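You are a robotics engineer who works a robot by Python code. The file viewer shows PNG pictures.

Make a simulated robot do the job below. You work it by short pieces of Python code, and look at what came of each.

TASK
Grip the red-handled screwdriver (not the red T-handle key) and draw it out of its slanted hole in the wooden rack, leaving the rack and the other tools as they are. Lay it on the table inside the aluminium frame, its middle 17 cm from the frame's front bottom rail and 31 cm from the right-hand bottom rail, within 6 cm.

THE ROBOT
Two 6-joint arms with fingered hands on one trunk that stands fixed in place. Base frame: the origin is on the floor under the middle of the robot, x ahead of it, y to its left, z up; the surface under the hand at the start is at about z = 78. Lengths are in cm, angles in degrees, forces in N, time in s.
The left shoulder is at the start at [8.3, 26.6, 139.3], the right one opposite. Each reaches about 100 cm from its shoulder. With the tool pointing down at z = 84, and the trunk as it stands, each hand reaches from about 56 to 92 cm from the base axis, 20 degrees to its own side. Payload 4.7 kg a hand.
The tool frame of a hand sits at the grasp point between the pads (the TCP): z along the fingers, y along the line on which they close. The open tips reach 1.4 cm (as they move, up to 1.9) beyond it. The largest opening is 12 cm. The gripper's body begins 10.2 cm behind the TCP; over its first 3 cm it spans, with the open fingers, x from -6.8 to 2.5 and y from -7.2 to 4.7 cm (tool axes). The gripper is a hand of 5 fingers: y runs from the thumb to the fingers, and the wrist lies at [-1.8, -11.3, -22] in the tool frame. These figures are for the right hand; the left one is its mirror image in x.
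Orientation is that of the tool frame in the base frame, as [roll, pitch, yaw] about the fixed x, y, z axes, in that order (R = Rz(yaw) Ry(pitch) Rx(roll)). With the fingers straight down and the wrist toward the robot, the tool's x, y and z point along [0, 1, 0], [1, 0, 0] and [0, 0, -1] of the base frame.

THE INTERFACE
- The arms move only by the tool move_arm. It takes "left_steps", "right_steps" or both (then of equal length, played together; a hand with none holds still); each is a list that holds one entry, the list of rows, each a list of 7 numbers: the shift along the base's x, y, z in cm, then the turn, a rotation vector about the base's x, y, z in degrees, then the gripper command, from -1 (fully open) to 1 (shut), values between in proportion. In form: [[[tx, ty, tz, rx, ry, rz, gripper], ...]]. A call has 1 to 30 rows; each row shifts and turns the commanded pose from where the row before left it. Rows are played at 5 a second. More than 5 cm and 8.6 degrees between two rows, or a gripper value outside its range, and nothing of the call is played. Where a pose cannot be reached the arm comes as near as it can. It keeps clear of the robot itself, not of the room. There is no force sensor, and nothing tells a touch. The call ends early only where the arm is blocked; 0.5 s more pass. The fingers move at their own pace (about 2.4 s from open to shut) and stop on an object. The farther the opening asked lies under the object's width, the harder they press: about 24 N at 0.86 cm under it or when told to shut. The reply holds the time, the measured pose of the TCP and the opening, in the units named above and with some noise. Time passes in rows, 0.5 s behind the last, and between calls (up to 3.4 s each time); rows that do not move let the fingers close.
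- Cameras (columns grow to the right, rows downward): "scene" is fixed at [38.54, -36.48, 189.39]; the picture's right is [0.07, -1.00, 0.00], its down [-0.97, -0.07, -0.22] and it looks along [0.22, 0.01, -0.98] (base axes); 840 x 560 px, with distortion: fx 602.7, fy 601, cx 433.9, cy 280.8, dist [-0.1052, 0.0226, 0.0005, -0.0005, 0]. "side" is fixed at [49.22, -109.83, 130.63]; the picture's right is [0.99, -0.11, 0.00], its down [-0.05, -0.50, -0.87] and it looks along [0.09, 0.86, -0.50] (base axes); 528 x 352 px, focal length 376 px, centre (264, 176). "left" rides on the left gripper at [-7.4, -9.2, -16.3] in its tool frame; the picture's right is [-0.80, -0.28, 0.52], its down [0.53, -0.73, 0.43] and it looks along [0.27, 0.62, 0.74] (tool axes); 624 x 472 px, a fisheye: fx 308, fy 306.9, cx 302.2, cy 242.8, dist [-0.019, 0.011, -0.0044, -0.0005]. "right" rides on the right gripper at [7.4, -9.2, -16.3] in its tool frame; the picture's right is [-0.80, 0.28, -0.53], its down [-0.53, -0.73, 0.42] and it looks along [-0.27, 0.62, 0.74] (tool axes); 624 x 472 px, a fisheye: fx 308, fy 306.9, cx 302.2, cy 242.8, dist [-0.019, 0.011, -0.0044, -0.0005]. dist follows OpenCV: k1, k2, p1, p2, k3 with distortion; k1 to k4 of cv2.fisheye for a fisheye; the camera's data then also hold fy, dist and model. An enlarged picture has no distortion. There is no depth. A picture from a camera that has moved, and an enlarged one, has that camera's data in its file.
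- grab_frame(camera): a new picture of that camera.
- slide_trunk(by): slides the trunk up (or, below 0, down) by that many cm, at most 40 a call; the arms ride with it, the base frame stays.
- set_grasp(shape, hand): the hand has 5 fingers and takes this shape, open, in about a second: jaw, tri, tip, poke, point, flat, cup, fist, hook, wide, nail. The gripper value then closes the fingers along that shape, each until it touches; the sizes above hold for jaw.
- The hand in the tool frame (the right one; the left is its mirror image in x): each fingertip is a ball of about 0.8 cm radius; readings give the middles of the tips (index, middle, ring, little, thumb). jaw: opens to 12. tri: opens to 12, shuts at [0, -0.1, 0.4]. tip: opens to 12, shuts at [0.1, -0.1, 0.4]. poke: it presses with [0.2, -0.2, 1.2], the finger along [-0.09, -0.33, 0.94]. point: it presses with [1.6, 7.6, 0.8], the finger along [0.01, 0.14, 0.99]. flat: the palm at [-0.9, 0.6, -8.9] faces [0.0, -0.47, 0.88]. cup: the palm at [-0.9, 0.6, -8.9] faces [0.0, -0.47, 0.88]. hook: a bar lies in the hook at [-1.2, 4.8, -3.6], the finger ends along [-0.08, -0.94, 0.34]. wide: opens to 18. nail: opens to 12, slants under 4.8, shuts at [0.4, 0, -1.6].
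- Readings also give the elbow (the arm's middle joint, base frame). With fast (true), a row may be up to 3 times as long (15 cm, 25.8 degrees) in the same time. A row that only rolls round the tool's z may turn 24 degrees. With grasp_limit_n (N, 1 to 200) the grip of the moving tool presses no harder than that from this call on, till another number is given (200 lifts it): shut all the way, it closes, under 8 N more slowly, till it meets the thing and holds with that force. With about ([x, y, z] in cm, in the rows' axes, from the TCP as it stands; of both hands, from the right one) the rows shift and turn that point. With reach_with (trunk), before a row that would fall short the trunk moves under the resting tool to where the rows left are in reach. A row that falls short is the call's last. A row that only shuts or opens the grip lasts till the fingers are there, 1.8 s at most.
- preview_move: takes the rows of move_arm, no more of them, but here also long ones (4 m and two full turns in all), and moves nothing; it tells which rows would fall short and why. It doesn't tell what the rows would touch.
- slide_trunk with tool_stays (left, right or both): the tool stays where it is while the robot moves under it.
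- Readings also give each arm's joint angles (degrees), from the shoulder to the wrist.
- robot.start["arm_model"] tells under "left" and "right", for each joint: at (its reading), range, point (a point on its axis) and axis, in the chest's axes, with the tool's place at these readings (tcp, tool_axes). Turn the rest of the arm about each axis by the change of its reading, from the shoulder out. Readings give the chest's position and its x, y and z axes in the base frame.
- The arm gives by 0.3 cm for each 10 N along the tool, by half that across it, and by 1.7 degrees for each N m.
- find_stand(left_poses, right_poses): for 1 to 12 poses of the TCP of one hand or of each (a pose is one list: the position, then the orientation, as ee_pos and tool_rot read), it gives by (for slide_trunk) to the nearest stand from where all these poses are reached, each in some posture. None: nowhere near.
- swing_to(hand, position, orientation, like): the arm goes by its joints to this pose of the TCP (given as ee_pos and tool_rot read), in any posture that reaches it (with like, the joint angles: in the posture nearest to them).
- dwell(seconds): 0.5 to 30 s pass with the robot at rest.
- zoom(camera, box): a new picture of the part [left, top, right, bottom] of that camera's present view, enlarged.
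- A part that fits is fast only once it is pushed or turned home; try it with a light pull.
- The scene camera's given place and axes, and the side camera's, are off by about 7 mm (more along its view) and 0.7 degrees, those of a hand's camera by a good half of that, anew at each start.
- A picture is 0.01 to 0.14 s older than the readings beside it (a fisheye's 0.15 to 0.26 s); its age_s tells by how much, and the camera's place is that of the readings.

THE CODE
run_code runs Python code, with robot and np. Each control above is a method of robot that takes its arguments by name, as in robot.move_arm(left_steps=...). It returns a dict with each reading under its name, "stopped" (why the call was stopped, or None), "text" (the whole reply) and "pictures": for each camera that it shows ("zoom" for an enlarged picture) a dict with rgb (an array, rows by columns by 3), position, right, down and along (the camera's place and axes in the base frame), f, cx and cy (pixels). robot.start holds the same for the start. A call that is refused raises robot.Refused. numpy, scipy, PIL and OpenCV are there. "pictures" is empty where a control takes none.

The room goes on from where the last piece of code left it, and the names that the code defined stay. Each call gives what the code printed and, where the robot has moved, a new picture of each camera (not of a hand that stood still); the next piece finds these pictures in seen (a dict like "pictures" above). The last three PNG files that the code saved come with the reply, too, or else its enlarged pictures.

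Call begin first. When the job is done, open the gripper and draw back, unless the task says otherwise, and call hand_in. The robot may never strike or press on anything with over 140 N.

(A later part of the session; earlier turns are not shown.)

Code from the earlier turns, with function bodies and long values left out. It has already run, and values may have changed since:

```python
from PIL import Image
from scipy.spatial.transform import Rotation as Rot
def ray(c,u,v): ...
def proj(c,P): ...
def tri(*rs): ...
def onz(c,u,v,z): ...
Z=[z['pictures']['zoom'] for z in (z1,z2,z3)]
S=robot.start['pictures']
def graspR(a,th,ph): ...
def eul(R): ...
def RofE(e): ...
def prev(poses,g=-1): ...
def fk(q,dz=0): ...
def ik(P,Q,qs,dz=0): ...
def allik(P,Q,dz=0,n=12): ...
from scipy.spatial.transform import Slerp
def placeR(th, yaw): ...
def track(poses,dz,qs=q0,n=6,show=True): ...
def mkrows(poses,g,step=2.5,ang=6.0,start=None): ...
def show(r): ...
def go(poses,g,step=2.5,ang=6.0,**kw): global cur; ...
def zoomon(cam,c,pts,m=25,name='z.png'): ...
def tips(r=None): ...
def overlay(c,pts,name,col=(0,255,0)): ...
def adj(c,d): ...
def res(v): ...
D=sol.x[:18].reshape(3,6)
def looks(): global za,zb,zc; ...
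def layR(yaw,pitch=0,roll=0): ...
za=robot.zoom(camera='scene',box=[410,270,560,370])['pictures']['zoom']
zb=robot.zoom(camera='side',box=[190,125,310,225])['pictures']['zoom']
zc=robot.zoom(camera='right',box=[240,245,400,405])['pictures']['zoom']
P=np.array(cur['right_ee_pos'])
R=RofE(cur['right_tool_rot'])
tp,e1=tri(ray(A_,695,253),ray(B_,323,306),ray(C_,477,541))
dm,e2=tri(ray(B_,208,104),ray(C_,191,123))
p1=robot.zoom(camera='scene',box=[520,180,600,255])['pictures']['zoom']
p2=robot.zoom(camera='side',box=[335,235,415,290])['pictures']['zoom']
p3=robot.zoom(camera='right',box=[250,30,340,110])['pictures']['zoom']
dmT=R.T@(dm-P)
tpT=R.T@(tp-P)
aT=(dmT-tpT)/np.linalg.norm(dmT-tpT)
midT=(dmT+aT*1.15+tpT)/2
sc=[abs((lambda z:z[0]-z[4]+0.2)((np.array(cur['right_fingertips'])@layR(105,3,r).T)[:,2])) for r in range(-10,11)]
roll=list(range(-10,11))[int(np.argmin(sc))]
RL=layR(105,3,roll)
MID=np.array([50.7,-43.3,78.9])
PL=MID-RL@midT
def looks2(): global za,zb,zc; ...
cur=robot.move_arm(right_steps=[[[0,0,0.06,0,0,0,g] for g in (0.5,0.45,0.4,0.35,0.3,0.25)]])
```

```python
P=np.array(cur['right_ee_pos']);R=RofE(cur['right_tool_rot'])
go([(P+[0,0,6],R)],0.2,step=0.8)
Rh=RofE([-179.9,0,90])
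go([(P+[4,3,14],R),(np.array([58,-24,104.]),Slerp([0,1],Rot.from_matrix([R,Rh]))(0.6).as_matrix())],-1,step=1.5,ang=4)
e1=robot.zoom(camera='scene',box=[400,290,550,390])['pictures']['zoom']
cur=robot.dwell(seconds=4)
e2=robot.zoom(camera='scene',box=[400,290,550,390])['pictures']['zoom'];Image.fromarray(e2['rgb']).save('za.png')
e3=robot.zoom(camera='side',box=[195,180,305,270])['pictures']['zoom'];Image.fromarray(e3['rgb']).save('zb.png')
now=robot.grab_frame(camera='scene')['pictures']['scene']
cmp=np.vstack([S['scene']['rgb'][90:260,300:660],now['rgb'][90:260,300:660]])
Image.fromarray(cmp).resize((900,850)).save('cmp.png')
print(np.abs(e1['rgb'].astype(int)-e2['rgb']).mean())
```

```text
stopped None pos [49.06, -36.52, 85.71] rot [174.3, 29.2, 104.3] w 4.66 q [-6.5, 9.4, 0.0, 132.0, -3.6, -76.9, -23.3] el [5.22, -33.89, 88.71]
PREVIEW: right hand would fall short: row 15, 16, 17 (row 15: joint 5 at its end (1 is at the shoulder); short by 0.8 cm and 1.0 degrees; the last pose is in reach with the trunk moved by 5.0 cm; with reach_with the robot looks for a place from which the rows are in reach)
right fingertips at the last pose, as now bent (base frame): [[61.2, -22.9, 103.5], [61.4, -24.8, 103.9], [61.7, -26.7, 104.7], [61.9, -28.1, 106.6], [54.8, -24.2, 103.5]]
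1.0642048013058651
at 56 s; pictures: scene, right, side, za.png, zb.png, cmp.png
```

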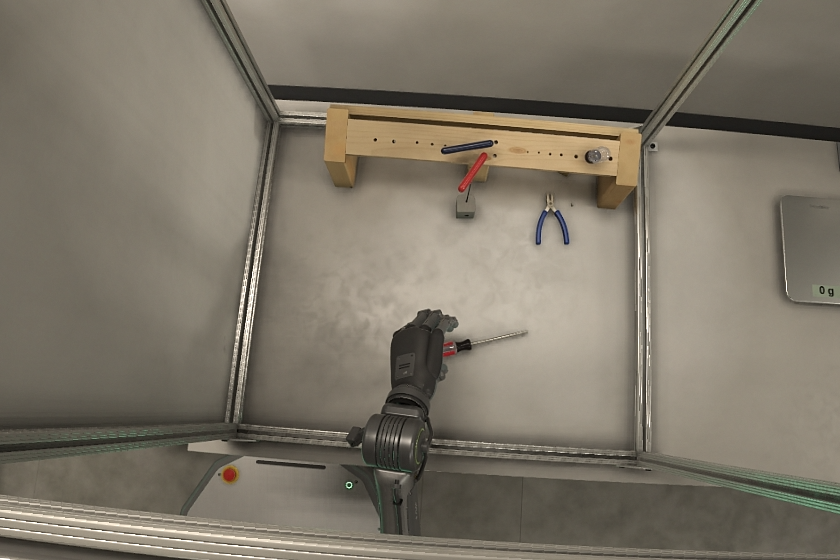

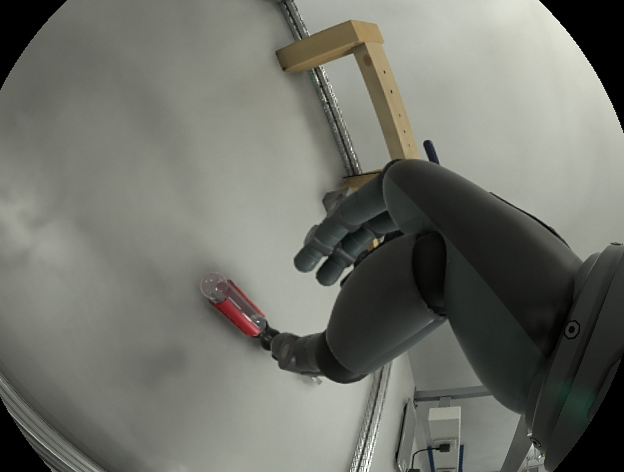

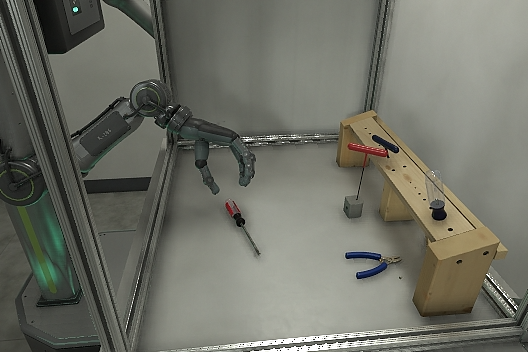

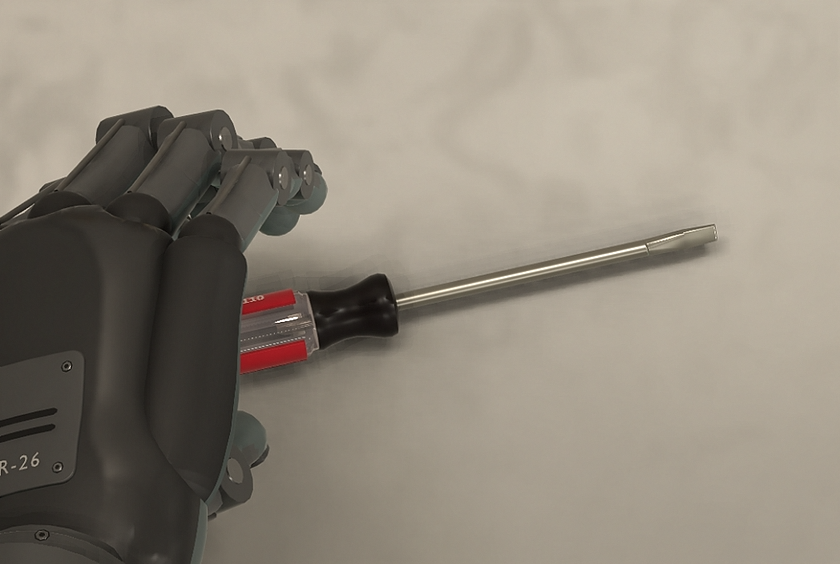

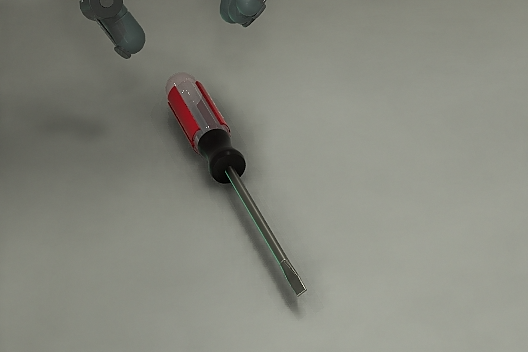

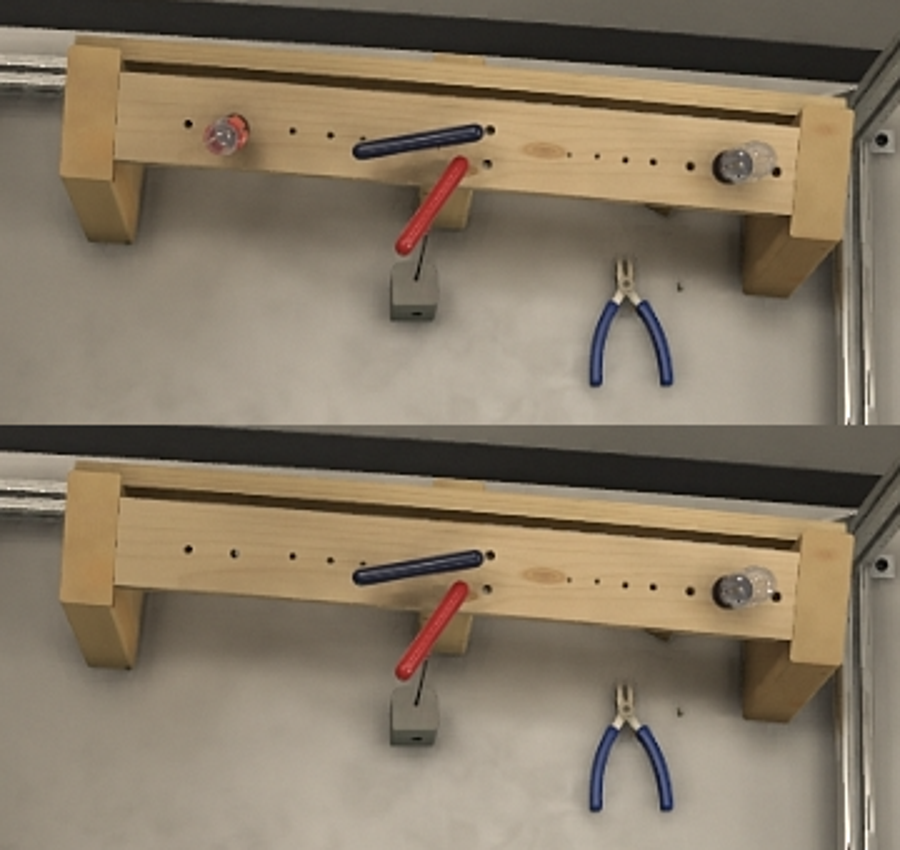

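```python
cur=robot.slide_trunk(by=8);show(cur)
go([(np.array([55,-25,104.]),RofE([-180,0,90]))],-1,step=1.5,ang=4)
e2=robot.zoom(camera='scene',box=[400,290,550,390])['pictures']['zoom'];Image.fromarray(e2['rgb']).save('za.png')
e3=robot.zoom(camera='side',box=[195,180,305,270])['pictures']['zoom'];Image.fromarray(e3['rgb']).save('zb.png')
tp,er=tri(ray(adj(e2,D[0]),716,232),ray(adj(e3,D[1]),302,293))
jn,er2=tri(ray(adj(e2,D[0]),398,303),ray(adj(e3,D[1]),229,169))
d=(jn-tp)/np.linalg.norm(jn-tp);mid=tp+d*21.1/2
print(tp,er,jn,er2,'mid',mid,'from front rail',mid[0]-33.9,'from right rail',mid[1]+73.7)
```

```text
stopped None pos [49.16, -36.49, 93.7] rot [174.4, 29.2, 104.4] w 4.66 q [-6.5, 9.5, 0.0, 132.0, -3.6, -77.0, -23.3] el [5.36, -33.87, 96.76]
stopped None pos [54.82, -25.08, 104.08] rot [-179.9, 0.0, 89.8] w 11.4 q [18.8, 8.4, 0.0, 132.3, 5.5, -113.1, 10.0] el [24.37, -31.76, 99.97]
[ 54.304 -53.404  79.201] [0.07, 0.07] [ 51.151 -42.977  79.36 ] [0.07, 0.07] mid [ 51.251 -43.307  79.355] from front rail 17.350579285258377 from right rail 30.393115908960752
at 62 s; pictures: scene, right, left, side, za.png, zb.png
```

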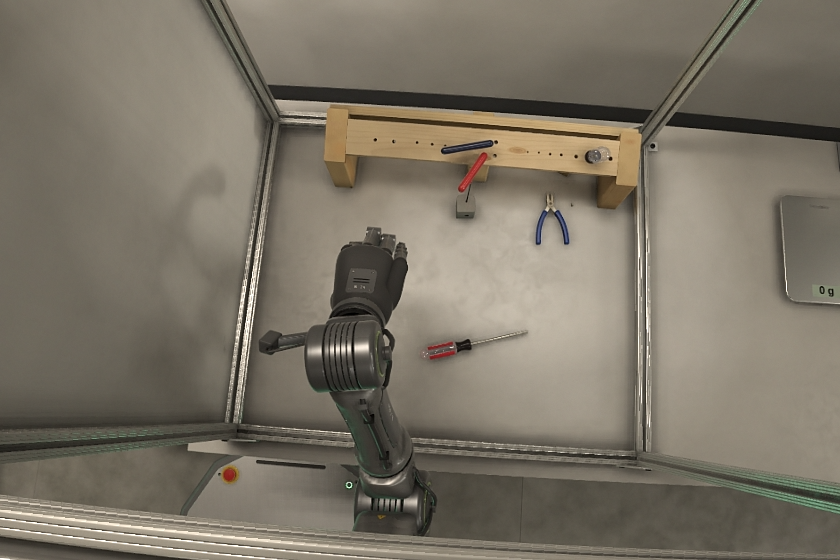

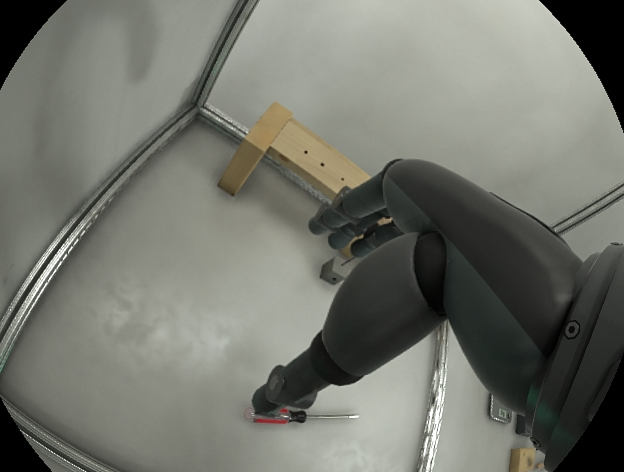

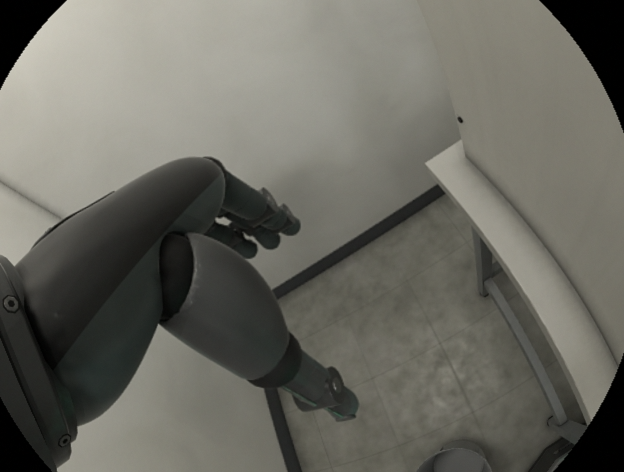

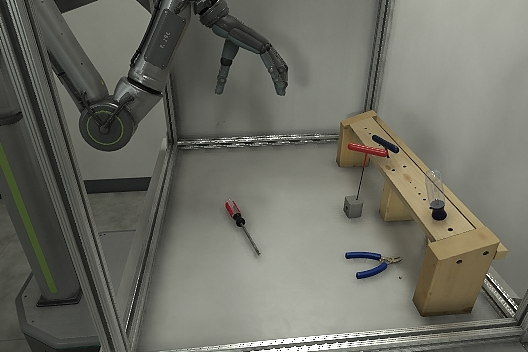

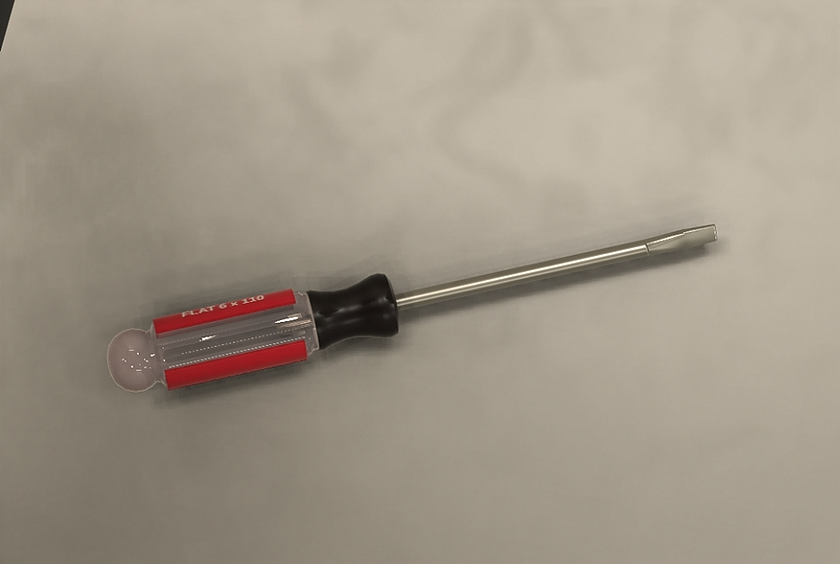

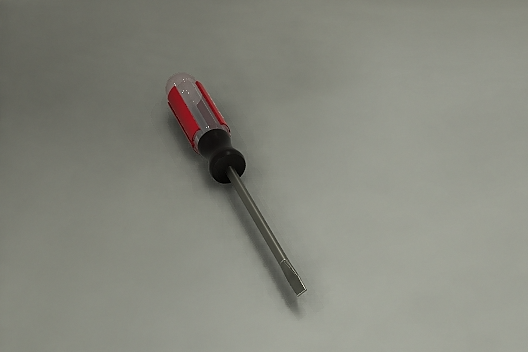

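Request:
hand_in()

```text
Handed in.
```

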